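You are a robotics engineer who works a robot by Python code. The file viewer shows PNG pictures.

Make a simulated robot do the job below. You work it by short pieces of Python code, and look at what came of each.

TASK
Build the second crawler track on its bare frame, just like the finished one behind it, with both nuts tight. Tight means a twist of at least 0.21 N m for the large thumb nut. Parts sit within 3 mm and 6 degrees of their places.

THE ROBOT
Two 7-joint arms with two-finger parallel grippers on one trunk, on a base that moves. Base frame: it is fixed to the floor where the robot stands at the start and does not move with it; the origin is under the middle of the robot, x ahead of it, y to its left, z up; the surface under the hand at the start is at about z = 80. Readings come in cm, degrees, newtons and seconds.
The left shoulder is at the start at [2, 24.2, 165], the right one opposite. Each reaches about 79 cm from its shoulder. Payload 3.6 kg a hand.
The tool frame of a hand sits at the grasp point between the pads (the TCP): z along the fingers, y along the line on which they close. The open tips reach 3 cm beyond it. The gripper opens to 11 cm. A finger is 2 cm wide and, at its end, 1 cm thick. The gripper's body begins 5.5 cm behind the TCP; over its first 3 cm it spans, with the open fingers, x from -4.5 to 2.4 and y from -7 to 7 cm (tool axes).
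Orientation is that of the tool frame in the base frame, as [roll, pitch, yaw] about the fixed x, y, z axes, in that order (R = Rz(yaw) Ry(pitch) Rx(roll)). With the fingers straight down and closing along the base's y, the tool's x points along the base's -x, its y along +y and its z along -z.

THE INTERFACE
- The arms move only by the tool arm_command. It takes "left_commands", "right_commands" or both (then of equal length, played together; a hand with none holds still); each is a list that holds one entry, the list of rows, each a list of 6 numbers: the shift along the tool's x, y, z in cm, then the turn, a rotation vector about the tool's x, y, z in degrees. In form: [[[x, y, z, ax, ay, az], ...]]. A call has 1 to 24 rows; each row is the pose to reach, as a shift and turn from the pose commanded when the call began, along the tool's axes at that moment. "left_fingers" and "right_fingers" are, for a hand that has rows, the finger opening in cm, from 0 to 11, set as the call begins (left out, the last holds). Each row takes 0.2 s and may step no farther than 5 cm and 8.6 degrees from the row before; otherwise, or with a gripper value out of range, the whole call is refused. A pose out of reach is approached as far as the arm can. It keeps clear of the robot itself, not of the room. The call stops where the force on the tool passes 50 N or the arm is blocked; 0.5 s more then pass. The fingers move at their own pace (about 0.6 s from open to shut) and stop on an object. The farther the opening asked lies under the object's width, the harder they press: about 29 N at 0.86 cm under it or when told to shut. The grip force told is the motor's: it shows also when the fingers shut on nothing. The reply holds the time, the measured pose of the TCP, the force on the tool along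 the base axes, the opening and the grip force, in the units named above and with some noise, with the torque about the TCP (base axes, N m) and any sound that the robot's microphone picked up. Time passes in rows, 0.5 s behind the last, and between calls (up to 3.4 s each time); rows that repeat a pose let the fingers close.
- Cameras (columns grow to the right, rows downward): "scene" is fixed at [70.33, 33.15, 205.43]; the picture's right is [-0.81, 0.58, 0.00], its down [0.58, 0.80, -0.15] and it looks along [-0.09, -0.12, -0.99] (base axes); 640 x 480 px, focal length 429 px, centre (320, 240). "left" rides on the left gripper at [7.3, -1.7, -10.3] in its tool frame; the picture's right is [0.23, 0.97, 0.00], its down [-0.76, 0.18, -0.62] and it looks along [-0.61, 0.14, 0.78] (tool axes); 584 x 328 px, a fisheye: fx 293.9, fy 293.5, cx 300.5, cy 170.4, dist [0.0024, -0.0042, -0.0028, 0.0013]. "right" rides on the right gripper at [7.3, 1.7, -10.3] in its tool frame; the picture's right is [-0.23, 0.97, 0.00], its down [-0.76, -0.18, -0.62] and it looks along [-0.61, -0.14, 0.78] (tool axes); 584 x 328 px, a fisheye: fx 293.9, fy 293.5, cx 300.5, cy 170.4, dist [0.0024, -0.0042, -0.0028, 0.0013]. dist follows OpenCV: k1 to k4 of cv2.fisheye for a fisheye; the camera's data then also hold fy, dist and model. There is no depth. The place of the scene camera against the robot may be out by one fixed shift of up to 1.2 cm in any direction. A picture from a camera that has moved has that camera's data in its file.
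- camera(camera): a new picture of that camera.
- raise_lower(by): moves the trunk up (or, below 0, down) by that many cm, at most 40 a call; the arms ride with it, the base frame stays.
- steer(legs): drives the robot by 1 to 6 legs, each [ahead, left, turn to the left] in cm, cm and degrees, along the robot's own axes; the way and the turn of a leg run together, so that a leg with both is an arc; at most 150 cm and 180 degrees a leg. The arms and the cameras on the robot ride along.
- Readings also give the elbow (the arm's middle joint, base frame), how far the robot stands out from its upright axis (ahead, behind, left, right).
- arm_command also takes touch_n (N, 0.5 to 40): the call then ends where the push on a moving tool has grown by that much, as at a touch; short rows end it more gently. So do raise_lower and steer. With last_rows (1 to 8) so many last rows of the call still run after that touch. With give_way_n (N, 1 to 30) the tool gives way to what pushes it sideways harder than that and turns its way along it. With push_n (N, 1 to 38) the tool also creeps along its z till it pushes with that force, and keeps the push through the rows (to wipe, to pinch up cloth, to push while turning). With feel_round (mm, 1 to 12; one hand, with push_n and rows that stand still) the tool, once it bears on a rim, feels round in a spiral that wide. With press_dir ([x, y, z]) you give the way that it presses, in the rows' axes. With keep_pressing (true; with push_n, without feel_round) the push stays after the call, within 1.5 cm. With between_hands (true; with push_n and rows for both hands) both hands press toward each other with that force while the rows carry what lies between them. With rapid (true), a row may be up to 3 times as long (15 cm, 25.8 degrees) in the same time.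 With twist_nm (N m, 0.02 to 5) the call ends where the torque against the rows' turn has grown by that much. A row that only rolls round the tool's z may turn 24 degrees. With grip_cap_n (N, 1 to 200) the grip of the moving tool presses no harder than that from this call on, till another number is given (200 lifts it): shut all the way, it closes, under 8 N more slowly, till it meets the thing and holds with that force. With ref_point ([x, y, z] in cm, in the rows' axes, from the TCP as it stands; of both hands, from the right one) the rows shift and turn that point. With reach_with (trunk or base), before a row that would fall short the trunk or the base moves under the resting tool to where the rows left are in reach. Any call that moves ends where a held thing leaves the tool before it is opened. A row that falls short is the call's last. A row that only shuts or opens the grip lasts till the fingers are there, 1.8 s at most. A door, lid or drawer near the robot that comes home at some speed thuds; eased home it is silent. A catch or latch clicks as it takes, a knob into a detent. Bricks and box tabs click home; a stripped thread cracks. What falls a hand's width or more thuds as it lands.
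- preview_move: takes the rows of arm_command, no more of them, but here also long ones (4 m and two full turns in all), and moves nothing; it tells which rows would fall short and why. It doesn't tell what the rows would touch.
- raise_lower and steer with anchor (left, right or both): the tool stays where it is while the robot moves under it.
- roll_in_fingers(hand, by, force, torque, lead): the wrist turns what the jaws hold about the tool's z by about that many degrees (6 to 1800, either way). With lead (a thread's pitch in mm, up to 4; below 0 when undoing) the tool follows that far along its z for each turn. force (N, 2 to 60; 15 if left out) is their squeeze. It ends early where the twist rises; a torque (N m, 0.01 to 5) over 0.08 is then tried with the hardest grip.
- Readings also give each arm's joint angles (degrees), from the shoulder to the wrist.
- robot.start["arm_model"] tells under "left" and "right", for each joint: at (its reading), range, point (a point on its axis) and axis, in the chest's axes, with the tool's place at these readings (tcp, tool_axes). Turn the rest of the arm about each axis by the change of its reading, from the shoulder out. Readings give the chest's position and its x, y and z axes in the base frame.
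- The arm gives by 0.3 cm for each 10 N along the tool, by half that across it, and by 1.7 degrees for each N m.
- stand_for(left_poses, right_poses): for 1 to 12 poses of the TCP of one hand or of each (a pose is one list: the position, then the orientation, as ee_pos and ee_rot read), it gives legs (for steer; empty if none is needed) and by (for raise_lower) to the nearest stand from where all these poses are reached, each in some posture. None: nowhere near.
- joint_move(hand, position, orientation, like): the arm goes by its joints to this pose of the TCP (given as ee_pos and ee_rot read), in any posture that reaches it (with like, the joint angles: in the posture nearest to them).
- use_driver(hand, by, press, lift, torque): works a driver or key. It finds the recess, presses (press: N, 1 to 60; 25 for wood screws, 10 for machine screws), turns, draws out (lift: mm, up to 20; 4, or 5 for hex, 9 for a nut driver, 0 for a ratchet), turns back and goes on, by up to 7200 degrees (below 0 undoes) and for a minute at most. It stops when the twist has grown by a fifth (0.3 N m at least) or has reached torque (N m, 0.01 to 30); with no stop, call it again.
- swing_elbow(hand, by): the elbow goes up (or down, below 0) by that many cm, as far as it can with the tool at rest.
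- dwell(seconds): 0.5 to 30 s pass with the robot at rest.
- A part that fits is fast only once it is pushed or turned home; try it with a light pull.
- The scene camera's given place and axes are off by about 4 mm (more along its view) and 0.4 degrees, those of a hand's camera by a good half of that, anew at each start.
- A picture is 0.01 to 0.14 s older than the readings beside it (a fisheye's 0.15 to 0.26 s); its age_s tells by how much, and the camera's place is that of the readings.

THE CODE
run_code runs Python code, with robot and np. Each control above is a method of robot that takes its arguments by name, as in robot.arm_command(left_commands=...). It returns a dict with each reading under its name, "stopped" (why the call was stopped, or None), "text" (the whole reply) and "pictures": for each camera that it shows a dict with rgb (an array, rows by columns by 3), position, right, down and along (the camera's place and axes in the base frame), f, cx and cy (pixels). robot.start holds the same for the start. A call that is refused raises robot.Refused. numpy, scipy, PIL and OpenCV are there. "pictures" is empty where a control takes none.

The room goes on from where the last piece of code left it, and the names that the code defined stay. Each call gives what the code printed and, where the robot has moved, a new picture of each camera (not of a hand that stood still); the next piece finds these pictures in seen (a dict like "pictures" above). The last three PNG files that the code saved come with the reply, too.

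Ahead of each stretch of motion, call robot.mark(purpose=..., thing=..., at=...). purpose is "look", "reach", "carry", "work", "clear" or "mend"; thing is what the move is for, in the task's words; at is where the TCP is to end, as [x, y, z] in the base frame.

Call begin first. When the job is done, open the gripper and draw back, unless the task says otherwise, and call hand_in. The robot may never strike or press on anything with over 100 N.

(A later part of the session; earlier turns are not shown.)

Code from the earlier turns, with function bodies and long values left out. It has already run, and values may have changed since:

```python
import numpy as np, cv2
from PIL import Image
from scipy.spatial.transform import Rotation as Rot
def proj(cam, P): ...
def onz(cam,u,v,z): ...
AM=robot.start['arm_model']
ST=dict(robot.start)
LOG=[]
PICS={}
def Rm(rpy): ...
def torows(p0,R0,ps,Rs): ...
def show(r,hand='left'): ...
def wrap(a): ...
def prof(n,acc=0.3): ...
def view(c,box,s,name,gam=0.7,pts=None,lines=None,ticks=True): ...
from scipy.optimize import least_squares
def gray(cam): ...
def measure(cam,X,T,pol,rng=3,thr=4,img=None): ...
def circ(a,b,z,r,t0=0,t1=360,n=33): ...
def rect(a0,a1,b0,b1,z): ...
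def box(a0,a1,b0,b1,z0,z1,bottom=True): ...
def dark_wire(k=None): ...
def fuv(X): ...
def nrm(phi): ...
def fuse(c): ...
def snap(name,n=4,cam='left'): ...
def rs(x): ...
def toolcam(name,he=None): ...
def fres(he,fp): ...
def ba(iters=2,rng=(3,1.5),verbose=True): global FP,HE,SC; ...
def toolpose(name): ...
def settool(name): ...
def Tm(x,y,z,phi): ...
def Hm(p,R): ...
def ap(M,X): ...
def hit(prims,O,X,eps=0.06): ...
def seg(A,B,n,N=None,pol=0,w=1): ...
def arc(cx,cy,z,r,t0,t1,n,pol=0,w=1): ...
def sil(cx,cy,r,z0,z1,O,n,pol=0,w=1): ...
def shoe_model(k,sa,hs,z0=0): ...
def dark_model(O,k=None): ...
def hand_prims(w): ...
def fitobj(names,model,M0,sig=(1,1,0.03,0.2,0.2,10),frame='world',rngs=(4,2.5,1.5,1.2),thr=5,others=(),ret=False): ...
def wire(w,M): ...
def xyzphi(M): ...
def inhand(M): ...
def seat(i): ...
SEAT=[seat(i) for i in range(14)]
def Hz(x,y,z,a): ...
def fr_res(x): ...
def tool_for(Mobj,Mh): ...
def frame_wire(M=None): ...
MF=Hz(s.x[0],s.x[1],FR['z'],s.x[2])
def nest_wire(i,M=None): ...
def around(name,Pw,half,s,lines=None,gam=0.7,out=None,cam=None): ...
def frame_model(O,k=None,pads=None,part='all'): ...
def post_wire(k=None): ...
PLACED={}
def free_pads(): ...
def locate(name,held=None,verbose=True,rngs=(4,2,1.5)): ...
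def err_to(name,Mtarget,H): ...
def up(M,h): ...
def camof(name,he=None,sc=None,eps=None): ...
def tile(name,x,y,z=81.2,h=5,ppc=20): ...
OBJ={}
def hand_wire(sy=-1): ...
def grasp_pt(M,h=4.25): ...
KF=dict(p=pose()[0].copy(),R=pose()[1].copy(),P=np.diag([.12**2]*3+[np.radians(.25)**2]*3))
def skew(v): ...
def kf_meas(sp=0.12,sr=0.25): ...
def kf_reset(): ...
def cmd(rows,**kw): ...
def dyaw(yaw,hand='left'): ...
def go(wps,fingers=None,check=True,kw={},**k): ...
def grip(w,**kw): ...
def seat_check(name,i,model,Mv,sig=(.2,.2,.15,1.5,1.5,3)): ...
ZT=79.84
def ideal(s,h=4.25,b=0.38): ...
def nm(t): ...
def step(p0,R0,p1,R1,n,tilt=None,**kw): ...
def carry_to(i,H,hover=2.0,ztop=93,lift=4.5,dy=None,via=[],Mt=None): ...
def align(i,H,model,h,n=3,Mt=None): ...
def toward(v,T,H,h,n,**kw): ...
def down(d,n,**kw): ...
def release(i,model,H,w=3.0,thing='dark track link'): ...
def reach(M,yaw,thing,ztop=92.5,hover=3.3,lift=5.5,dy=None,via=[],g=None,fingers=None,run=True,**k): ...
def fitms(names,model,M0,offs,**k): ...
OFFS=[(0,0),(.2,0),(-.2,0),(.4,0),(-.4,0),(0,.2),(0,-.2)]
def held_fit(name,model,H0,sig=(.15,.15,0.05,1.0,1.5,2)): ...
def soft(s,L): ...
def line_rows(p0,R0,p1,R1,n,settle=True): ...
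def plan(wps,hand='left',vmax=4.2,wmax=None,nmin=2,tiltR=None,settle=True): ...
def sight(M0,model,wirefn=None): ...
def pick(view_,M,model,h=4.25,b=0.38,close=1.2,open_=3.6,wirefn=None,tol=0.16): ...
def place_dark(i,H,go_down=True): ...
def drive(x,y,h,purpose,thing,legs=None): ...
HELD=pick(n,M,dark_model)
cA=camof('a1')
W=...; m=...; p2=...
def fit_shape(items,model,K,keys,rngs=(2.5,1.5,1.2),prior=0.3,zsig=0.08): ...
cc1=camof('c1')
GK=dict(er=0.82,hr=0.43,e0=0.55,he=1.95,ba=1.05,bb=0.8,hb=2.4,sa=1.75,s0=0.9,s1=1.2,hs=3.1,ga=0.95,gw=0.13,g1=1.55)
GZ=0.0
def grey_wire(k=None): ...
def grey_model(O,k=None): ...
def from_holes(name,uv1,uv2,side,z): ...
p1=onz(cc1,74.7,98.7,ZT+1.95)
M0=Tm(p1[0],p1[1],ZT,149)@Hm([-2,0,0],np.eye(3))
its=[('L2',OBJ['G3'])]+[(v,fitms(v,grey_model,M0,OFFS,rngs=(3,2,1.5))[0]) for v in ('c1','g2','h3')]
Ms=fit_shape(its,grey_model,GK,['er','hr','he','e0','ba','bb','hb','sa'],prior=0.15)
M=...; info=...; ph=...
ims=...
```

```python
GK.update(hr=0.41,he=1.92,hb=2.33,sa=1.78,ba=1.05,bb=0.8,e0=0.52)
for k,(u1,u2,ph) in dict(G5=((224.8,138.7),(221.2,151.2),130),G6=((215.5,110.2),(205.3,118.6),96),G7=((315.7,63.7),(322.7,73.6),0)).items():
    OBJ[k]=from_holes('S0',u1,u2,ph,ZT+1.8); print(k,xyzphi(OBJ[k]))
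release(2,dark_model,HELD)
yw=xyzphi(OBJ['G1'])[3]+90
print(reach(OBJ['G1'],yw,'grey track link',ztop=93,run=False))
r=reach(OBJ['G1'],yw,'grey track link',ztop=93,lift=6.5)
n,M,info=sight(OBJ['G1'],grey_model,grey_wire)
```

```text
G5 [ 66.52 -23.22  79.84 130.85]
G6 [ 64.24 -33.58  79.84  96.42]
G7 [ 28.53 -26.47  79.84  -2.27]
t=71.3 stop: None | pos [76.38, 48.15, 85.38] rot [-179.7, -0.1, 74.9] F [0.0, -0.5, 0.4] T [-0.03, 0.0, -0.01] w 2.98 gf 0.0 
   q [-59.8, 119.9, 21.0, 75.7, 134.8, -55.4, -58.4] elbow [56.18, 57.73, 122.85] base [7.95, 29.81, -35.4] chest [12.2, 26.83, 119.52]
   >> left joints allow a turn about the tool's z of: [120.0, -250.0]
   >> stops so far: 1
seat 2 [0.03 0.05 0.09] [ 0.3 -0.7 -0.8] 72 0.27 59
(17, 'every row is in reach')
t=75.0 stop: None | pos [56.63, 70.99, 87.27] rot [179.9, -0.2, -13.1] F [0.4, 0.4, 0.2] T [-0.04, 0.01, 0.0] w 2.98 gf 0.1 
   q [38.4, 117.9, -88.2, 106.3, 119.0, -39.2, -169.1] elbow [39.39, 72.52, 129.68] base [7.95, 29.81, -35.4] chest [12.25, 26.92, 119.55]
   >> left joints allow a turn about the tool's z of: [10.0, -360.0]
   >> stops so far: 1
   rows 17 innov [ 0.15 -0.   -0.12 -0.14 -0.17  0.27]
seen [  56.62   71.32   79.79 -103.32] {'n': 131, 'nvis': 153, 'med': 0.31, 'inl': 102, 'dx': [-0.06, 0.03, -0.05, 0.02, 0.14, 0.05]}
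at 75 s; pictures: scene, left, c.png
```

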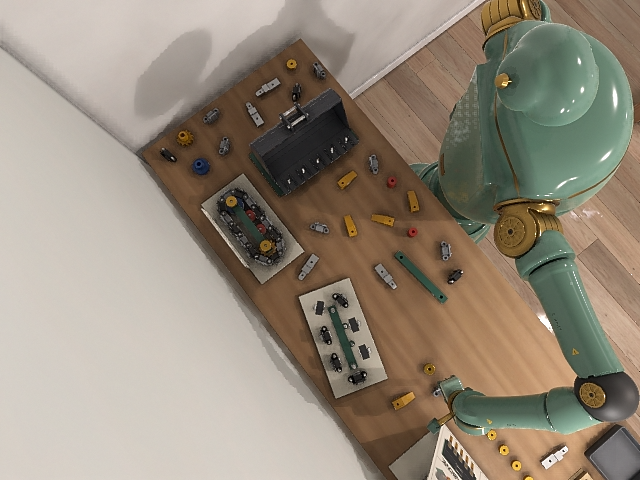

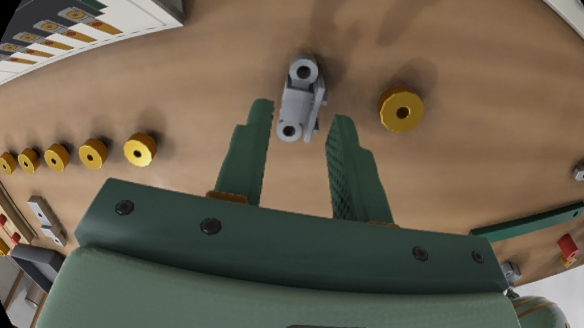

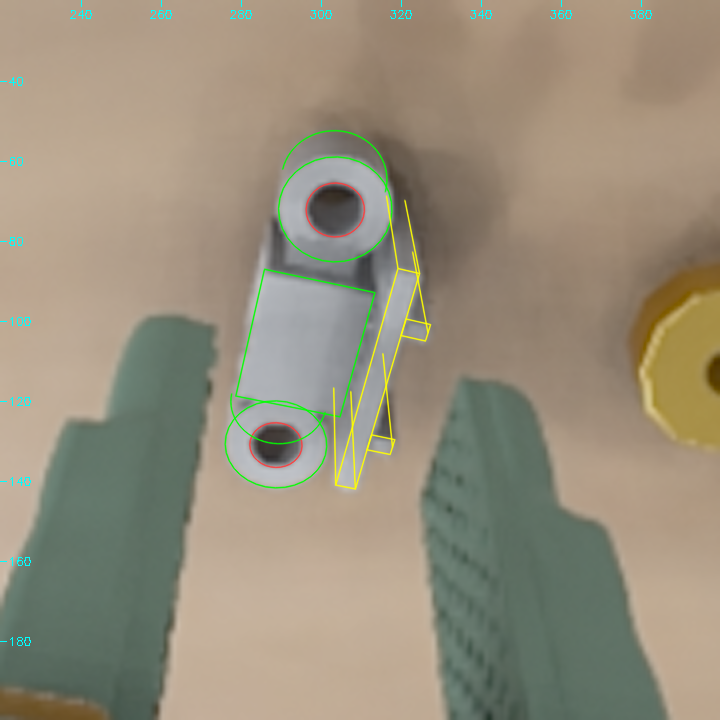

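```python
HELD=pick(n,M,grey_model,wirefn=grey_wire)
def pins_target(i):
    """seat of grey link i, in frame coordinates, from the measured pins of its two neighbours"""
    S=SEAT[i]; ends=[]
    for j in ((i-1)%14,(i+1)%14):
        Mo=PLACED[j][0]; pp=ap(Mo,[[-2,0,1.6],[2,0,1.6]]); ends.append(pp[np.argmin(np.linalg.norm(pp[:,:2]-S[:2,3],axis=1))])
    loc=ap(np.linalg.inv(S),np.array(ends)); loc=loc[np.argsort(loc[:,0])]; m=loc.mean(0); a=np.degrees(np.arctan2(*(loc[1]-loc[0])[1::-1]))
    print('pins',loc[:,:2].round(2).tolist(),'apart',np.linalg.norm((loc[1]-loc[0])[:2]).round(2))
    return S@Hz(m[0],m[1],0,a)
Mt=pins_target(3)
if abs(ST['left_gripper_width']-2.3)<0.1:
    w,pt=carry_to(3,HELD,ztop=94.5,hover=4.3,Mt=MF@Mt)
    robot.mark(purpose='carry',thing='grey track link',at=list(pt.round(1)))
    r=go(w)
    v,Mv,T,e=align(3,HELD,grey_model,0,Mt=Mt)
    view(camof(v),(200,0,420,220),5,'b.png',gam=0.55,lines=sum([wire(dark_wire(),Mv@PLACED[j][0]) for j in (2,4)],[]))
```

```text
t=76.2 stop: None | pos [56.37, 71.16, 84.0] rot [179.9, 0.0, -13.6] F [0.0, 0.7, 1.3] T [0.01, 0.01, -0.02] w 3.59 gf 0.1 
   q [37.8, 113.1, -91.0, 103.6, 115.5, -34.8, -168.8] elbow [41.23, 72.44, 127.67] base [7.94, 29.81, -35.4] chest [12.25, 26.92, 119.55]
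   >> left joints allow a turn about the tool's z of: [10.0, -360.0]
   >> stops so far: 1
before closing [-0.02 -0.31  4.24] [ 0.1  0.1 -0.2] 122 0.28 109
t=76.8 stop: None | pos [56.39, 71.16, 83.99] rot [179.9, 0.0, -13.6] F [-1.0, -0.2, 0.1] T [0.04, -0.03, 0.02] w 2.28 gf 29.0 
   q [37.8, 113.1, -91.1, 103.5, 115.5, -34.8, -168.8] elbow [40.98, 72.72, 127.29] base [7.94, 29.81, -35.4] chest [12.25, 26.92, 119.55]
   >> left joints allow a turn about the tool's z of: [10.0, -360.0]
   >> stops so far: 1
held (array([-0.04, -0.39,  4.2 ]), array([ 0.3, -0.2, -0.3])) {'n': 109, 'nvis': 133, 'med': 0.25, 'inl': 92, 'dx': [0.12, -0.01, 0.04, -0.26, -0.16, 0.29]}
HELD (array([-0.04, -0.39,  4.2 ]), array([0., 0., 0.]))
pins [[-1.99, 0.02], [1.99, 0.07]] apart 3.98
t=80.6 stop: None | pos [75.47, 44.23, 89.34] rot [-179.9, 0.1, 75.8] F [-0.4, 0.3, 0.3] T [0.0, 0.02, -0.02] w 2.28 gf 28.9 
   q [-49.5, 127.0, 11.2, 82.5, 139.9, -53.5, -54.1] elbow [56.2, 55.22, 127.2] base [7.94, 29.81, -35.4] chest [12.25, 26.92, 119.56]
   >> left joints allow a turn about the tool's z of: [130.0, -240.0]
   >> stops so far: 1
   rows 17 innov [ 0.11 -0.04 -0.2  -0.07  0.12  0.03]
frame {'n': 76, 'nvis': 136, 'med': 0.15, 'inl': 75, 'dx': [0.01, 0.06, 0.08, -0.05, 0.0, -0.14]}
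err (array([0.03, 0.15, 4.08]), array([-0.1, -0.1,  0.1]))
at 81 s; pictures: scene, left, a.png, b.png
```

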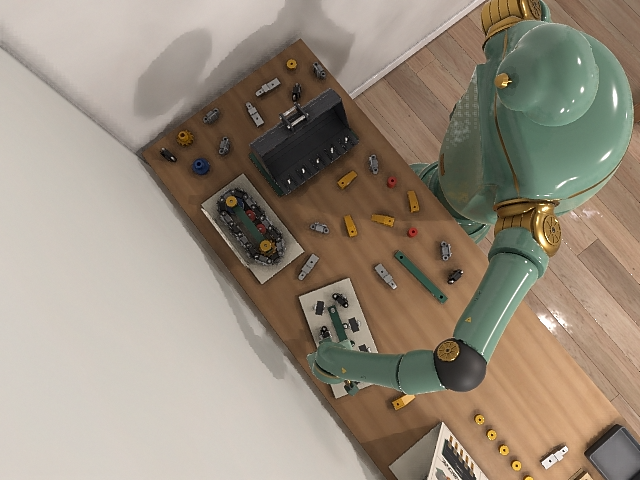

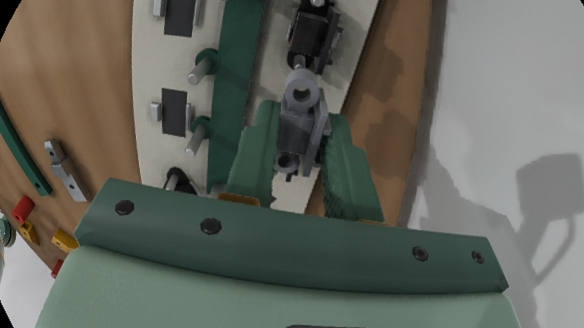

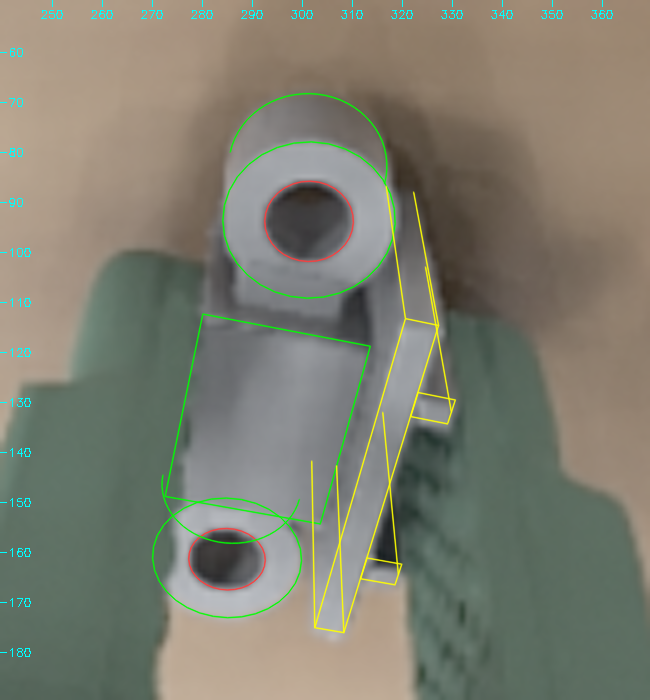

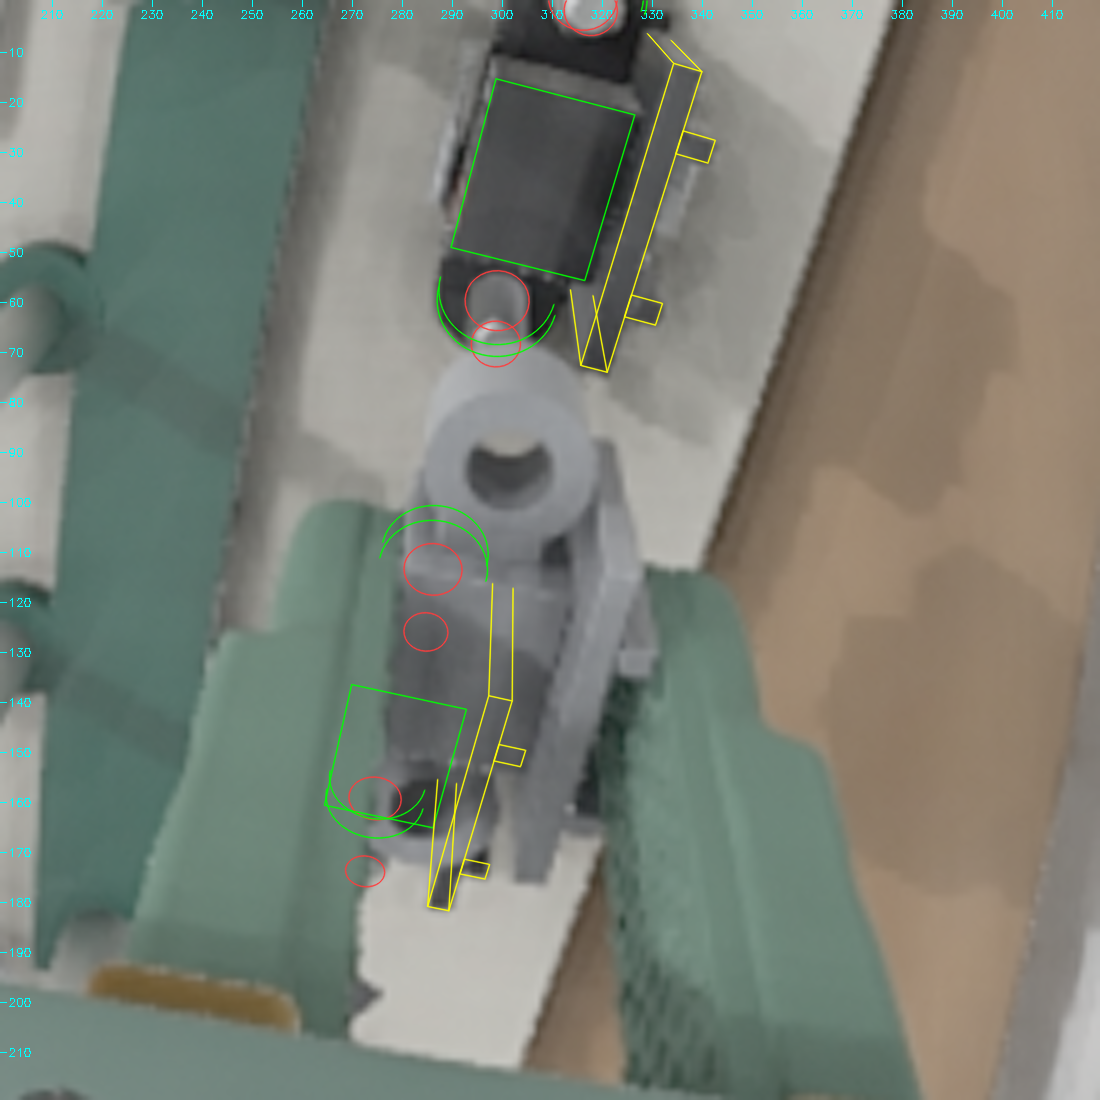

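```python
def nb_wire(i,Mv): return sum([wire(dark_wire(),Mv@PLACED[j][0]) for j in ((i-1)%14,(i+1)%14)],[])
def place_grey(i,H,Mt,first=None,go_down=True):
    v,Mv,T,e=first or align(i,H,grey_model,0,Mt=Mt)
    toward(v,T@Hm([0,-0.02,0],np.eye(3)),H,2.9,2)
    v,Mv,T,e=align(i,H,grey_model,0,Mt=Mt)
    if np.abs(e[0][:2]).max()>0.15:
        toward(v,T,H,2.72,1); v,Mv,T,e=align(i,H,grey_model,0,Mt=Mt)
    if go_down and np.abs(e[0][:2]).max()<=0.15:
        r=toward(v,T,H,-0.22,10,touch_n=7)
        v,Mv,T,e=align(i,H,grey_model,0,Mt=Mt)
    view(camof(v),(220,20,400,200),5,'b.png',gam=0.55,lines=nb_wire(i,Mv))
    return v,Mv,T,e
v,Mv,T,e=place_grey(3,HELD,Mt,first=(v,Mv,T,e))
```

```text
t=81.5 stop: None | pos [75.34, 44.32, 88.34] rot [-179.9, 0.1, 75.7] F [-0.3, -0.5, -0.1] T [0.0, 0.02, -0.01] w 2.28 gf 29.3 
   q [-51.4, 127.0, 11.8, 82.0, 139.4, -52.2, -54.5] elbow [56.71, 55.25, 126.32] base [7.95, 29.81, -35.4] chest [12.27, 26.91, 119.56]
   >> left joints allow a turn about the tool's z of: [130.0, -240.0]
   >> stops so far: 1
frame {'n': 72, 'nvis': 129, 'med': 0.15, 'inl': 71, 'dx': [-0.07, -0.07, 0.09, -0.04, -0.0, 0.01]}
err (array([-0.11, -0.07,  3.01]), array([-0.1, -0.1,  0. ]))
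t=83.2 stop: stopped in row 6 (left hand): the force on the tool changed by as much as was asked; the commanded pose now lies on the row's line, as far along as the tool got | pos [75.34, 44.46, 87.17] rot [-179.9, 0.1, 75.7] F [0.1, 0.2, -0.7] T [0.01, 0.01, 0.04] w 2.28 gf 29.4 
   q [-54.0, 126.9, 13.0, 80.9, 138.9, -51.0, -55.1] elbow [56.93, 54.75, 125.85] base [7.95, 29.81, -35.4] chest [12.24, 26.91, 119.55]
   >> left joints allow a turn about the tool's z of: [130.0, -240.0]
   >> stops so far: 1
   >> stopped in row 6 (left hand): the force on the tool changed by as much as was asked; the commanded pose now lies on the row's line, as far along as the tool got
frame {'n': 67, 'nvis': 124, 'med': 0.17, 'inl': 65, 'dx': [-0.06, 0.14, 0.02, -0.05, 0.04, -0.02]}
err (array([-0.13,  0.09,  1.9 ]), array([-0.1, -0.1,  0. ]))
at 83 s; pictures: scene, left, b.png
```

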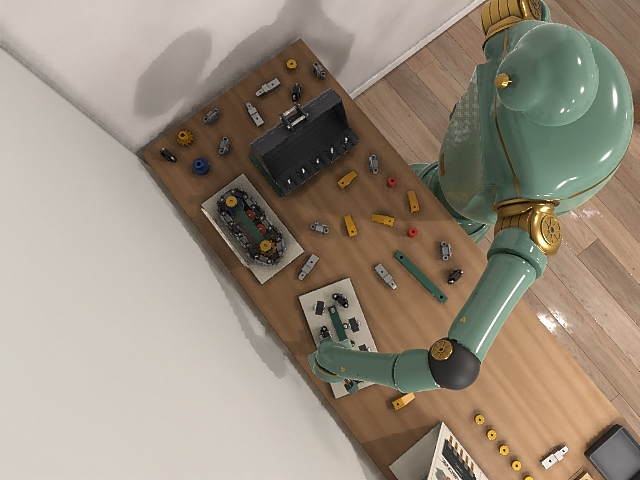

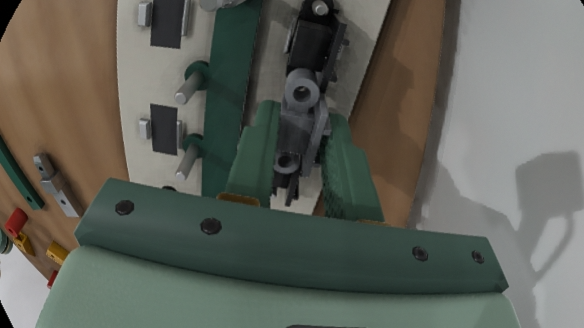

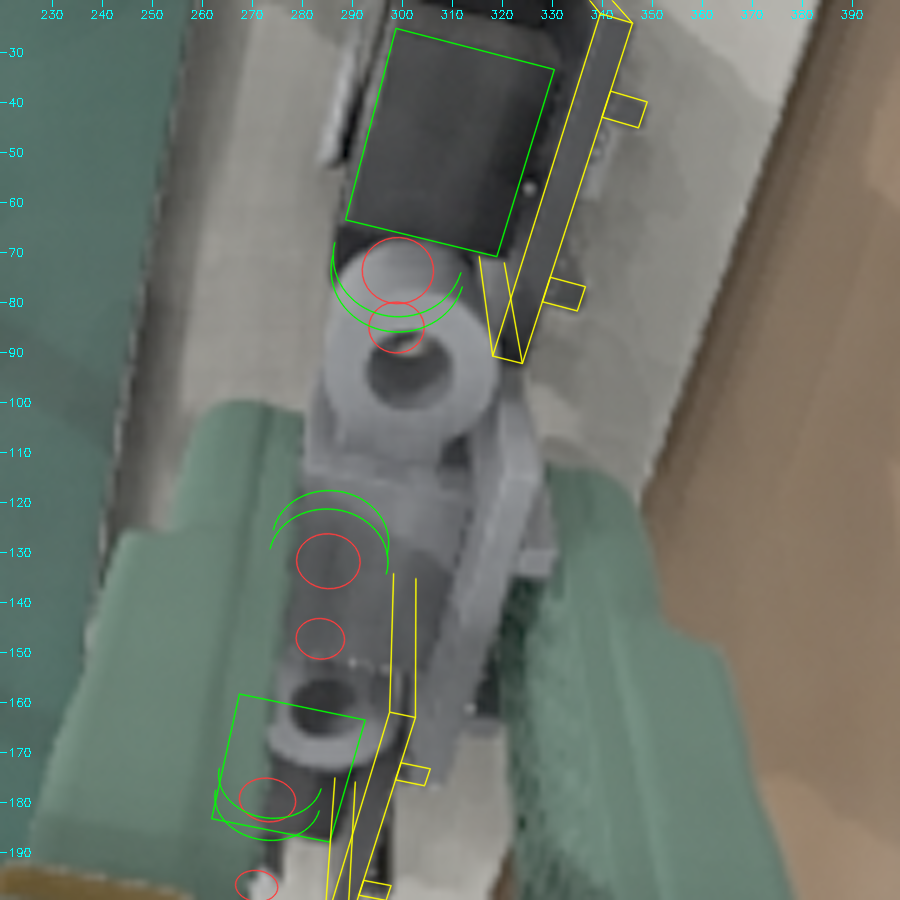

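```python
toward(v,T@Hm([0,-0.03,0],np.eye(3)),HELD,1.92,1)
v,Mv,T,e=align(3,HELD,grey_model,0,Mt=Mt)
if np.abs(e[0][:2]).max()<0.1:
    r=down(e[0][2]+0.22,8,touch_n=7)
    v,Mv,T,e=align(3,HELD,grey_model,0,Mt=Mt)
view(camof(v),(220,20,400,200),5,'b.png',gam=0.55,lines=nb_wire(3,Mv))
```

```text
t=83.9 stop: None | pos [75.19, 44.23, 87.16] rot [-179.9, 0.1, 75.7] F [-0.3, 0.9, -0.1] T [0.01, 0.01, 0.0] w 2.28 gf 29.3 
   q [-53.8, 127.0, 12.8, 81.5, 138.6, -50.8, -54.7] elbow [56.74, 54.67, 125.57] base [7.94, 29.81, -35.4] chest [12.27, 26.91, 119.56]
   >> left joints allow a turn about the tool's z of: [130.0, -240.0]
   >> stops so far: 1
frame {'n': 66, 'nvis': 123, 'med': 0.13, 'inl': 66, 'dx': [-0.06, 0.06, 0.03, -0.05, -0.02, -0.05]}
err (array([-0.02, -0.11,  1.88]), array([-0.2, -0.1,  0. ]))
at 84 s; pictures: scene, b.png
```

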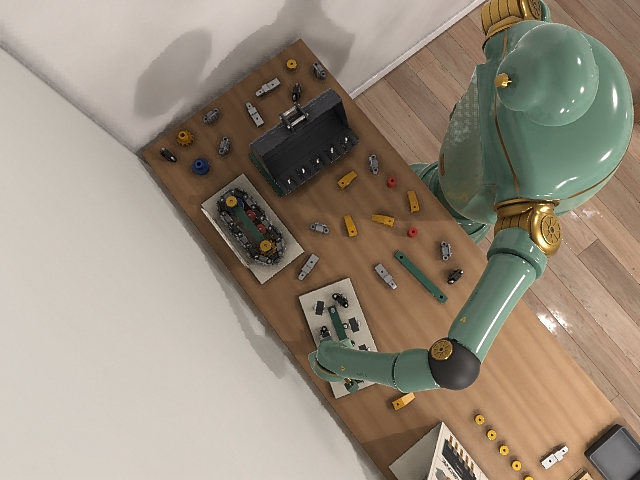

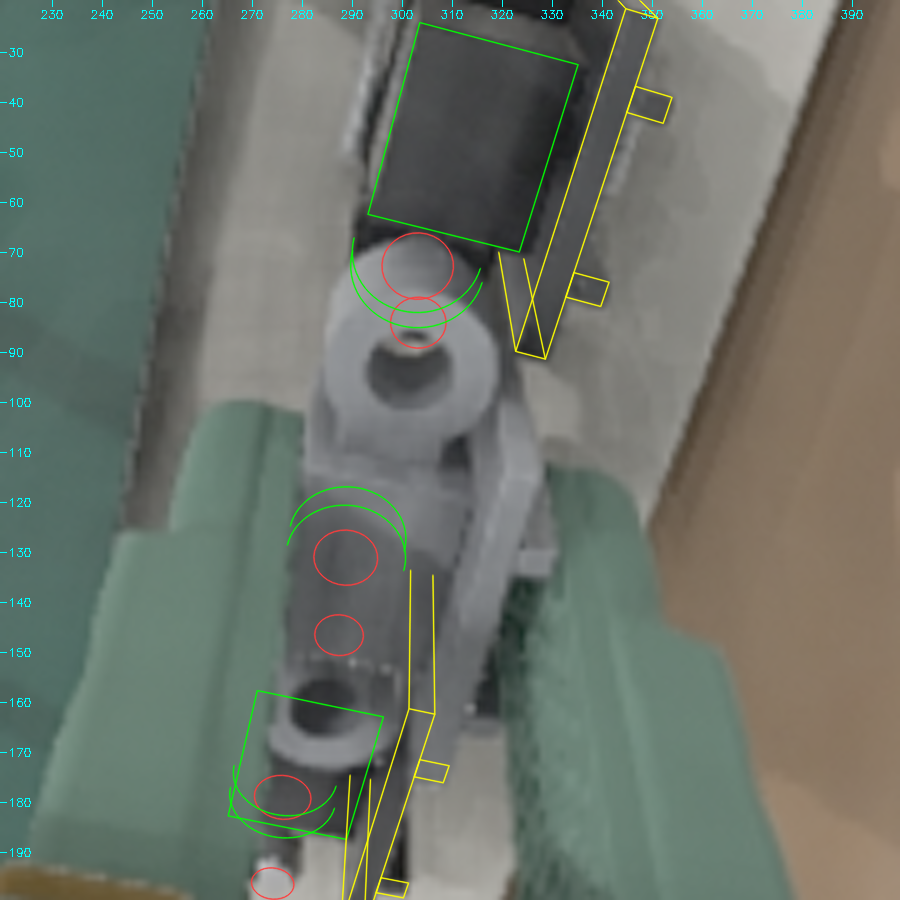

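```python
def slide(T,e,depth,n,gain=0.8,bias=(0,0),lead=0.08,**kw):
    """first take out the side error e (in the target's axes), then go straight down"""
    lat=T[:3,:3]@np.array([-(e[0][0]-bias[0])*gain,-(e[0][1]-bias[1])*gain,0]); p0,R0=KF['p'].copy(),KF['R'].copy()
    R1=Rm([0,0,-e[1][2]*0.5])@R0
    ps=[p0+lat-[0,0,lead]]+[p0+lat-[0,0,lead+(depth-lead)*s] for s in soft(prof(n,0.35),depth)]
    r=cmd(torows(p0,R0,ps,[R1]*len(ps)),**kw); show(r); return r
r=slide(T,e,e[0][2]+0.22,7,gain=0.7,lead=0.0,touch_n=7)
v,Mv,T,e=align(3,HELD,grey_model,0,Mt=Mt)
view(camof(v),(220,20,400,200),5,'b.png',gam=0.55,lines=nb_wire(3,Mv))
```

```text
t=86.3 stop: stopped in row 9 (left hand): the force on the tool changed by as much as was asked; the commanded pose now lies on the row's line, as far along as the tool got | pos [75.26, 44.32, 85.17] rot [-179.9, 0.0, 75.7] F [0.1, 0.3, 1.7] T [0.04, 0.03, 0.0] w 2.28 gf 29.0 
   q [-58.3, 127.4, 14.9, 79.3, 138.5, -48.8, -55.8] elbow [57.31, 54.3, 124.41] base [7.94, 29.81, -35.4] chest [12.25, 26.91, 119.56]
   >> left joints allow a turn about the tool's z of: [120.0, -240.0]
   >> stops so far: 1
   >> stopped in row 9 (left hand): the force on the tool changed by as much as was asked; the commanded pose now lies on the row's line, as far along as the tool got
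frame {'n': 61, 'nvis': 118, 'med': 0.14, 'inl': 60, 'dx': [0.01, 0.05, -0.06, -0.06, 0.03, -0.14]}
err (array([ 0.01,  0.02, -0.  ]), array([-0.1,  0. ,  0. ]))
at 86 s; pictures: scene, left, b.png
```

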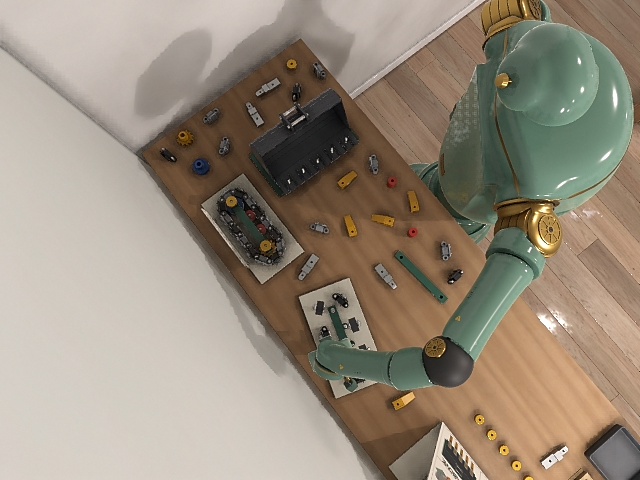

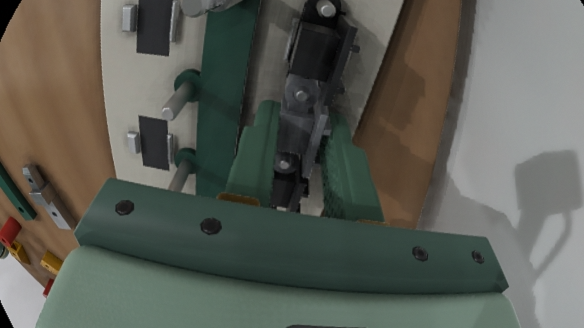

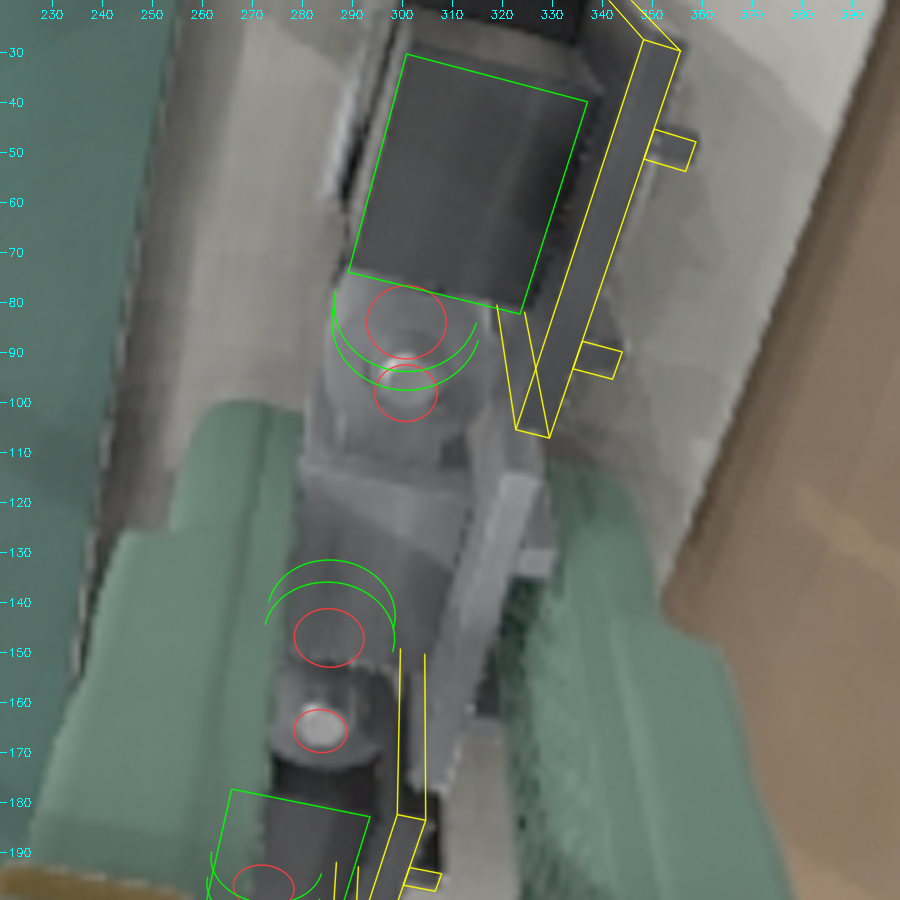

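```python
def seat_check(name,i,model,Mv,sig=(.15,.15,.1,1.0,1.0,2)):
    oth=[(Mv@Mo,mo) for j,(Mo,mo) in PLACED.items() if j!=i]
    M0=Mv@(PLACED[i][0] if i in PLACED else SEAT[i])
    M,info=fitms(name,model,M0,[(0,0),(.12,0),(-.12,0)],sig=sig,others=oth,rngs=(2.5,1.5,1.2))
    D=np.linalg.inv(Mv@SEAT[i])@M; print('seat',i,D[:3,3].round(2),Rot.from_matrix(D[:3,:3]).as_rotvec(degrees=True).round(1),info['n'],info['med'],info['inl'])
    return np.linalg.inv(Mv)@M
release(3,grey_model,HELD,thing='grey track link')
yw=xyzphi(OBJ['G4'])[3]+90
t=reach(OBJ['G4'],yw,'grey track link',ztop=93.5,lift=7,run=False); print(t)
if t[1].startswith('every'):
    r=reach(OBJ['G4'],yw,'grey track link',ztop=93.5,lift=7)
    n,M,info=sight(OBJ['G4'],grey_model,grey_wire)
```

```text
t=86.8 stop: None | pos [75.23, 44.2, 85.1] rot [-179.9, 0.0, 75.7] F [0.3, -0.5, -0.2] T [-0.01, -0.03, -0.03] w 2.99 gf 0.1 
   q [-58.4, 127.6, 14.9, 79.4, 138.4, -48.7, -55.6] elbow [57.51, 54.36, 124.27] base [7.95, 29.81, -35.4] chest [12.26, 26.91, 119.56]
   >> left joints allow a turn about the tool's z of: [120.0, -240.0]
   >> stops so far: 1
seat 3 [-0.07  0.04  0.12] [-0.4  0.4  0.7] 90 0.24 76
(19, 'left hand would fall short: row 13, 14, 15, 16, 17, 18, 19 (row 13: joint 1, 2 at its end (1 is at the shoulder); short by 4.2 cm and 1.0 degrees; another posture of the arm reaches the last pose; with reach_with the robot looks for a place from which the rows are in reach)')
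at 87 s; pictures: scene, left
```

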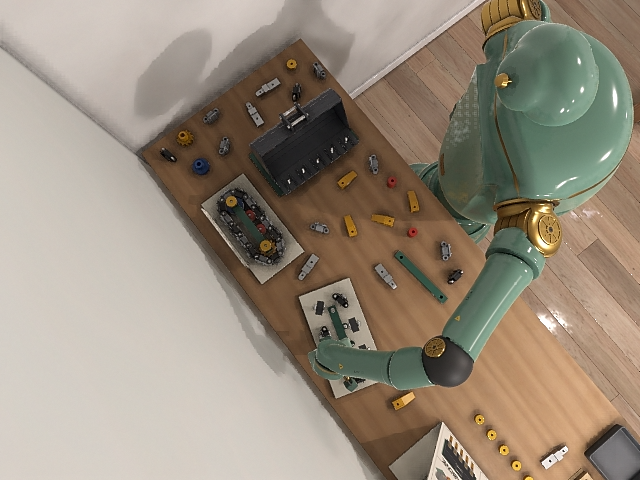

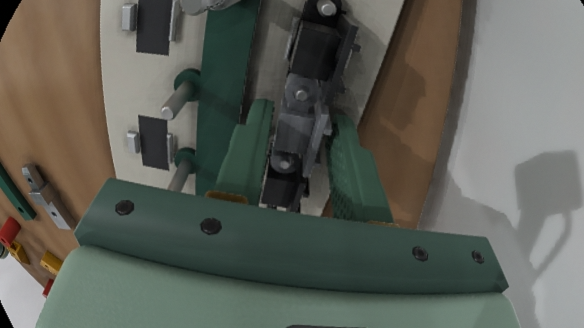

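```python
LIM=np.array(AM['left']['range'])
_AX=np.array(AM['left']['axis']); _AX/=np.linalg.norm(_AX,axis=1)[:,None]; _PT=np.array(AM['left']['point']); _AT=np.array(AM['left']['at']); _K=[skew(a) for a in _AX]
def fkf(q):
    R=np.eye(3); t=np.zeros(3); pts=np.zeros((7,3)); axs=np.zeros((7,3)); d=np.radians(q-_AT)
    for i in range(7):
        pts[i]=R@_PT[i]+t; axs[i]=R@_AX[i]; Ri=np.eye(3)+np.sin(d[i])*_K[i]+(1-np.cos(d[i]))*_K[i]@_K[i]
        t=R@(_PT[i]-Ri@_PT[i])+t; R=R@Ri
    T=R@np.array(AM['left']['tcp'])+t; Rt=R@np.array(AM['left']['tool_axes']).T
    J=np.r_[np.cross(axs,T-pts).T/100,axs.T]
    return T,Rt,pts,J
def chestH(s=None):
    s=s or ST; U,_,Vt=np.linalg.svd(np.array(s['chest axes']).T); return Hm(np.array(s['chest position']),U@Vt)
def ik_step(q,p,R,W=np.ones(7),it=6,null=None):
    for k in range(it):
        T,Rt,pts,J=fkf(q); e=np.r_[(p-T)/100,Rot.from_matrix(R@Rt.T).as_rotvec()]; free=np.ones(7)
        for _ in range(3):
            Jw=J*(W*free); dq=(W*free)*(Jw.T@np.linalg.solve(Jw@Jw.T+1e-5*np.eye(6),e))
            if null is not None and k==0:
                z=null(q)*free; dq+=z-(W*free)*(Jw.T@np.linalg.solve(Jw@Jw.T+1e-5*np.eye(6),J@z))
            qn=q+np.degrees(dq); bad=((qn<LIM[:,0])|(qn>LIM[:,1]))&(free>0)
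            if not bad.any(): break
            free[bad]=0
        q=np.clip(qn,LIM[:,0],LIM[:,1])
        if np.abs(e).max()<2e-4 and k>0: break
    return q,np.linalg.norm(fkf(q)[0]-p)
def sim_rows(q0,rows,sub=3,**k):
    q=np.array(q0,float); T0,R0,_,_=fkf(q); prev=np.zeros(6); out=[]
    for w in rows:
        w=np.array(w)
        for s in np.arange(1,sub+1)/sub:
            x=prev+(w-prev)*s; q,err=ik_step(q,T0+R0@x[:3],R0@Rot.from_rotvec(x[3:],degrees=True).as_matrix(),**k)
        prev=w; out.append((q.copy(),err))
    return out
DATA=[(LOG[i-1]['left_joint angles'],l['rows'],l['left_joint angles']) for i,l in enumerate(LOG) if 'rows' in l and np.linalg.norm(l['rows'][-1][:3])>3 and not l['stopped']]
for q0,rows,q1 in DATA:
    print(np.round(q0),'->',np.round(q1),'sim',np.round(sim_rows(q0,rows)[-1][0]))
```

```text
[  94.   88. -118.   66.  124.  -73.   11.] -> [  53.  141. -128.  129.   82.  -20.   11.] sim [  60.  146. -128.  128.   87.  -28.    8.]
[  53.  141. -128.  129.   82.  -20.   11.] -> [  58.  136. -134.  125.   68.  -18.   25.] sim [  62.  138. -133.  125.   74.  -23.   20.]
[  56.  134. -132.  125.   70.  -17.   25.] -> [ -6.  82.  -4. 111. 103. -90.   6.] sim [  2.  87. -16. 111. 103. -84.   5.]
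[ -3.  78.  -7. 110.  99. -91.   6.] -> [ -38.   22.   71.  118.  106. -139.  -57.] sim [ -36.   22.   72.  118.  108. -143.  -55.]
[ -38.   22.   71.  118.  106. -139.  -57.] -> [ -31.   19.   69.  114.   98. -138.  -63.] sim [ -31.   19.   69.  115.   98. -138.  -63.]
[ -31.   19.   69.  115.   98. -138.  -62.] -> [-47. 107.  18.  83. 124. -63. -57.] sim [-46. 107.  18.  84. 124. -64. -57.]
[-53. 109.  20.  81. 125. -59. -60.] -> [-26.  99.  12.  84. 124. -80. -47.] sim [-26.  99.  11.  84. 123. -81. -46.]
[-26.  99.  12.  84. 124. -80. -47.] -> [-57. 104.  18.  52. 148. -68. -48.] sim [-57. 104.  18.  52. 148. -68. -48.]
[-57. 104.  18.  52. 148. -68. -48.] -> [-68. 110.  10.  48. 165. -60. -59.] sim [-65. 109.  11.  49. 162. -61. -57.]
[-68. 110.  10.  48. 165. -60. -59.] -> [-55. 119.  19.  78. 134. -58. -57.] sim [-51. 124.   9.  79. 142. -51. -63.]
[-60. 120.  21.  76. 135. -55. -58.] -> [  38.  118.  -88.  106.  119.  -39. -169.] sim [  38.  118.  -87.  106.  120.  -40. -170.]
[  38.  118.  -88.  106.  119.  -39. -169.] -> [  38.  113.  -91.  104.  116.  -35. -169.] sim [  38.  113.  -91.  104.  115.  -35. -168.]
[  38.  113.  -91.  104.  116.  -35. -169.] -> [-50. 127.  11.  82. 140. -54. -54.] sim [-49. 127.  10.  83. 140. -53. -54.]
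at 87 s; pictures: none, as the robot has not moved
```

```python
def simpath(ps,Rs,q0=None,CH=None,sub=2):
    q=np.array(ST['left_joint angles'] if q0 is None else q0,float); CH=chestH() if CH is None else CH; Ci=np.linalg.inv(CH)
    T,Rt,_,_=fkf(q); pp=T; Rp=Rt; out=[]
    for p,R in zip(ps,Rs):
        pc=ap(Ci,p); Rc=Ci[:3,:3]@R; rv=Rot.from_matrix(Rc@Rp.T).as_rotvec(); q_=q
        for s in np.arange(1,sub+1)/sub: q,err=ik_step(q,pp+(pc-pp)*s,Rot.from_rotvec(rv*s).as_matrix()@Rp)
        pp,Rp=pc,Rc; pts=ap(CH,fkf(q)[2]); out.append((q.copy(),err,pts[3],pts[5],np.abs(q-q_).max()))
    return out
def summ(out):
    Q=np.array([o[0] for o in out]); mg=np.minimum(Q-LIM[:,0],LIM[:,1]-Q).min(0); E=np.array([o[2] for o in out])
    return 'end q %s elbow %s | margin %s err %.1f minElbowZ %.0f maxdq %.0f n %d'%(Q[-1].round().astype(int).tolist(),E[-1].round().astype(int).tolist(),mg.round().astype(int).tolist(),max(o[1] for o in out),E[:,2].min(),max(o[4] for o in out),len(out))
def simgo(w,**k):
    p0,R0,ps,Rs=plan(w,**k); return simpath(ps,Rs)
def reach_w(g,dy,ztop=92.5,hover=3.3,lift=5.5,via=[]):
    p=KF['p'].copy(); d=g-p; d[2]=0; L=np.linalg.norm(d); d/=L; kk=min(5,L/4)
    return [[p[0],p[1],p[2]+lift,0],[*(p+kk*0.6*d)[:2],ztop,dy*0.05]]+via+[[*(g-kk*d)[:2],min(ztop,g[2]+hover+4),dy*0.97],[g[0],g[1],g[2]+hover+1.5,dy],[g[0],g[1],g[2]+hover,dy]]
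g=grasp_pt(OBJ['G4']); dy=dyaw(yw)
for zt in (93.5,97,100,104):
    for via in ([],[[66,22,zt,dy*.5]],[[52,32,zt,dy*.5]]):
        print(zt,via[:1] and via[0][:2],summ(simgo(reach_w(g,dy,ztop=zt,lift=zt-86.5,via=via))))
```

```text
93.5 [] end q [-62, 146, 58, 134, 108, -74, 35] elbow [58, 43, 127] | margin [4, 1, 87, 10, 25, 88, 117] err 18.4 minElbowZ 125 maxdq 13 n 19
93.5 [66, 22] end q [-64, 147, 59, 134, 108, -74, 36] elbow [58, 42, 126] | margin [2, 0, 86, 10, 24, 88, 117] err 17.8 minElbowZ 125 maxdq 10 n 20
93.5 [52, 32] end q [-63, 147, 58, 134, 108, -73, 36] elbow [58, 43, 127] | margin [3, 0, 87, 10, 25, 88, 117] err 18.0 minElbowZ 125 maxdq 15 n 19
97 [] end q [-66, 147, 60, 133, 107, -76, 37] elbow [58, 42, 126] | margin [0, 0, 84, 11, 23, 86, 117] err 17.3 minElbowZ 125 maxdq 15 n 20
97 [66, 22] end q [-65, 147, 60, 133, 107, -75, 37] elbow [58, 42, 126] | margin [1, 0, 85, 11, 21, 87, 117] err 17.5 minElbowZ 125 maxdq 11 n 21
97 [52, 32] end q [-62, 146, 58, 135, 108, -73, 35] elbow [58, 43, 127] | margin [4, 1, 87, 9, 23, 88, 117] err 18.5 minElbowZ 125 maxdq 15 n 20
100 [] end q [-66, 147, 60, 133, 107, -75, 37] elbow [58, 42, 126] | margin [0, 0, 85, 11, 21, 86, 117] err 17.3 minElbowZ 125 maxdq 15 n 21
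100 [66, 22] end q [-63, 147, 59, 134, 108, -74, 36] elbow [58, 42, 127] | margin [3, 0, 86, 10, 18, 87, 117] err 17.8 minElbowZ 125 maxdq 11 n 22
100 [52, 32] end q [-59, 147, 56, 135, 109, -71, 34] elbow [58, 43, 128] | margin [7, 0, 89, 9, 21, 91, 117] err 18.6 minElbowZ 125 maxdq 16 n 21
104 [] end q [-64, 147, 59, 133, 108, -74, 36] elbow [58, 42, 127] | margin [2, 0, 86, 11, 17, 88, 117] err 17.7 minElbowZ 125 maxdq 15 n 22
104 [66, 22] end q [-61, 147, 58, 134, 108, -73, 35] elbow [58, 43, 128] | margin [5, 0, 87, 10, 14, 85, 117] err 18.3 minElbowZ 125 maxdq 11 n 23
104 [52, 32] end q [-57, 147, 55, 135, 110, -70, 34] elbow [57, 43, 129] | margin [9, 0, 90, 8, 18, 90, 117] err 19.0 minElbowZ 125 maxdq 16 n 22
at 87 s; pictures: none, as the robot has not moved
```

```python
def swing_sim(q,dz,CH=None):
    CH=chestH() if CH is None else CH; q=np.array(q,float); T,Rt,pts,J=fkf(q); z0=ap(CH,pts[3])[2]; tr=0
    for k in range(400):
        T_,R_,pts,J=fkf(q); z=ap(CH,pts[3])[2]
        if (z-z0)*np.sign(dz)>=abs(dz): break
        nv=np.linalg.svd(J)[2][-1]; g=(ap(CH,fkf(q+nv*0.2)[2][3])[2]-z)/0.2
        if abs(g)<0.004: break
        qn=q+nv*np.sign(g*dz)*2
        if ((qn<LIM[:,0])|(qn>LIM[:,1])).any(): break
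        q,_=ik_step(qn,T,Rt); tr+=2
    return q,ap(CH,fkf(q)[2][3])[2]-z0,tr
res_=[]
for vx,vy in [(62,50),(58,48),(55,45),(55,55),(50,60),(60,60),(52,38),(45,60)]:
    for zt in (93.5,99):
        p=KF['p']; w=[[p[0],p[1],zt-1,0],[p[0]-3,p[1],zt,0],[vx,vy,zt,dy*.3],[vx,vy-3,zt,dy*.35],[52,22,zt,dy*.7],[g[0]+4,g[1]+2,91,dy],[g[0],g[1],89,dy],[g[0],g[1],87.4,dy]]
        print(vx,vy,zt,summ(simgo(w)))
for vx,vy in [(62,46),(58,42),(54,36),(52,30)]:
    p=KF['p']; w=[[p[0],p[1],92,0],[p[0]-3,p[1],93.5,0],[vx,vy,93.5,dy*.4]]
    o=simgo(w); q2,dz,tr=swing_sim(o[-1][0],-18); print((vx,vy),summ(o),'| swing',q2.round(),round(dz,1),tr)
```

```text
62 50 93.5 end q [-62, 147, 58, 134, 108, -73, 35] elbow [58, 43, 127] | margin [4, 0, 87, 10, 26, 89, 117] err 18.0 minElbowZ 125 maxdq 13 n 22
62 50 99 end q [-64, 147, 59, 133, 108, -74, 36] elbow [58, 42, 127] | margin [2, 0, 86, 11, 23, 86, 117] err 17.7 minElbowZ 125 maxdq 16 n 23
58 48 93.5 end q [-62, 147, 58, 134, 108, -73, 35] elbow [58, 43, 127] | margin [4, 0, 87, 10, 26, 89, 117] err 18.0 minElbowZ 125 maxdq 13 n 22
58 48 99 end q [-64, 147, 59, 133, 108, -74, 36] elbow [58, 42, 127] | margin [2, 0, 86, 11, 23, 86, 117] err 17.7 minElbowZ 125 maxdq 17 n 23
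55 45 93.5 end q [-65, 147, 60, 133, 107, -75, 37] elbow [58, 42, 126] | margin [1, 0, 85, 8, 26, 86, 117] err 17.4 minElbowZ 125 maxdq 15 n 21
55 45 99 end q [-65, 147, 60, 133, 107, -75, 37] elbow [58, 42, 126] | margin [1, 0, 84, 7, 23, 84, 117] err 17.5 minElbowZ 125 maxdq 16 n 23
55 55 93.5 end q [-66, 147, 60, 133, 107, -75, 37] elbow [58, 42, 126] | margin [0, 0, 84, 7, 26, 86, 117] err 17.3 minElbowZ 125 maxdq 15 n 24
55 55 99 end q [-65, 147, 60, 133, 107, -75, 37] elbow [58, 42, 126] | margin [1, 0, 84, 5, 23, 84, 117] err 17.4 minElbowZ 125 maxdq 17 n 26
50 60 93.5 end q [-60, 147, 57, 134, 109, -72, 35] elbow [58, 43, 128] | margin [6, 0, 82, 0, 26, 90, 117] err 18.4 minElbowZ 125 maxdq 16 n 27
50 60 99 end q [-62, 147, 58, 134, 108, -73, 36] elbow [58, 43, 127] | margin [4, 0, 81, 0, 23, 87, 114] err 18.0 minElbowZ 125 maxdq 17 n 28
60 60 93.5 end q [-62, 145, 58, 135, 108, -74, 35] elbow [58, 44, 127] | margin [4, 2, 87, 9, 26, 88, 111] err 18.9 minElbowZ 125 maxdq 14 n 25
60 60 99 end q [-64, 147, 59, 133, 108, -74, 36] elbow [58, 42, 126] | margin [2, 0, 85, 10, 23, 85, 114] err 17.6 minElbowZ 125 maxdq 16 n 27
52 38 93.5 end q [-62, 147, 58, 134, 108, -73, 35] elbow [58, 43, 127] | margin [4, 0, 87, 5, 26, 89, 117] err 18.0 minElbowZ 125 maxdq 15 n 21
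52 38 99 end q [-63, 147, 59, 133, 108, -74, 36] elbow [58, 42, 127] | margin [3, 0, 86, 4, 23, 86, 117] err 17.7 minElbowZ 125 maxdq 15 n 22
45 60 93.5 end q [-60, 147, 57, 135, 109, -71, 35] elbow [58, 43, 128] | margin [6, 0, 76, 2, 26, 90, 117] err 18.5 minElbowZ 125 maxdq 17 n 28
45 60 99 end q [-62, 147, 58, 134, 108, -73, 35] elbow [58, 43, 127] | margin [4, 0, 74, 0, 23, 87, 107] err 18.0 minElbowZ 125 maxdq 17 n 29
(62, 46) end q [-16, 126, -16, 121, 117, -45, -37] elbow [51, 61, 135] | margin [10, 20, 131, 23, 26, 108, 117] err 0.0 minElbowZ 125 maxdq 12 n 8 | swing [ 142.   94. -146.  121.  111.  -98.  -16.] -17.3 246
(58, 42) end q [-21, 135, -11, 129, 110, -37, -24] elbow [51, 56, 137] | margin [10, 12, 133, 15, 26, 108, 117] err 0.0 minElbowZ 125 maxdq 9 n 10 | swing [-66.  92.  59. 129. 109. -93.  -4.] -17.9 136
(54, 36) end q [-29, 147, 0, 134, 104, -30, -6] elbow [52, 49, 138] | margin [10, 0, 133, 10, 26, 108, 117] err 0.0 minElbowZ 125 maxdq 10 n 11 | swing [-66. 105.  57. 134. 106. -89.  11.] -17.7 108
(52, 30) end q [-37, 147, 17, 133, 105, -41, 9] elbow [54, 47, 136] | margin [10, 0, 130, 11, 26, 108, 117] err 0.0 minElbowZ 125 maxdq 14 n 12 | swing [-65. 120.  56. 133. 106. -83.  21.] -13.2 72
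at 87 s; pictures: none, as the robot has not moved
```

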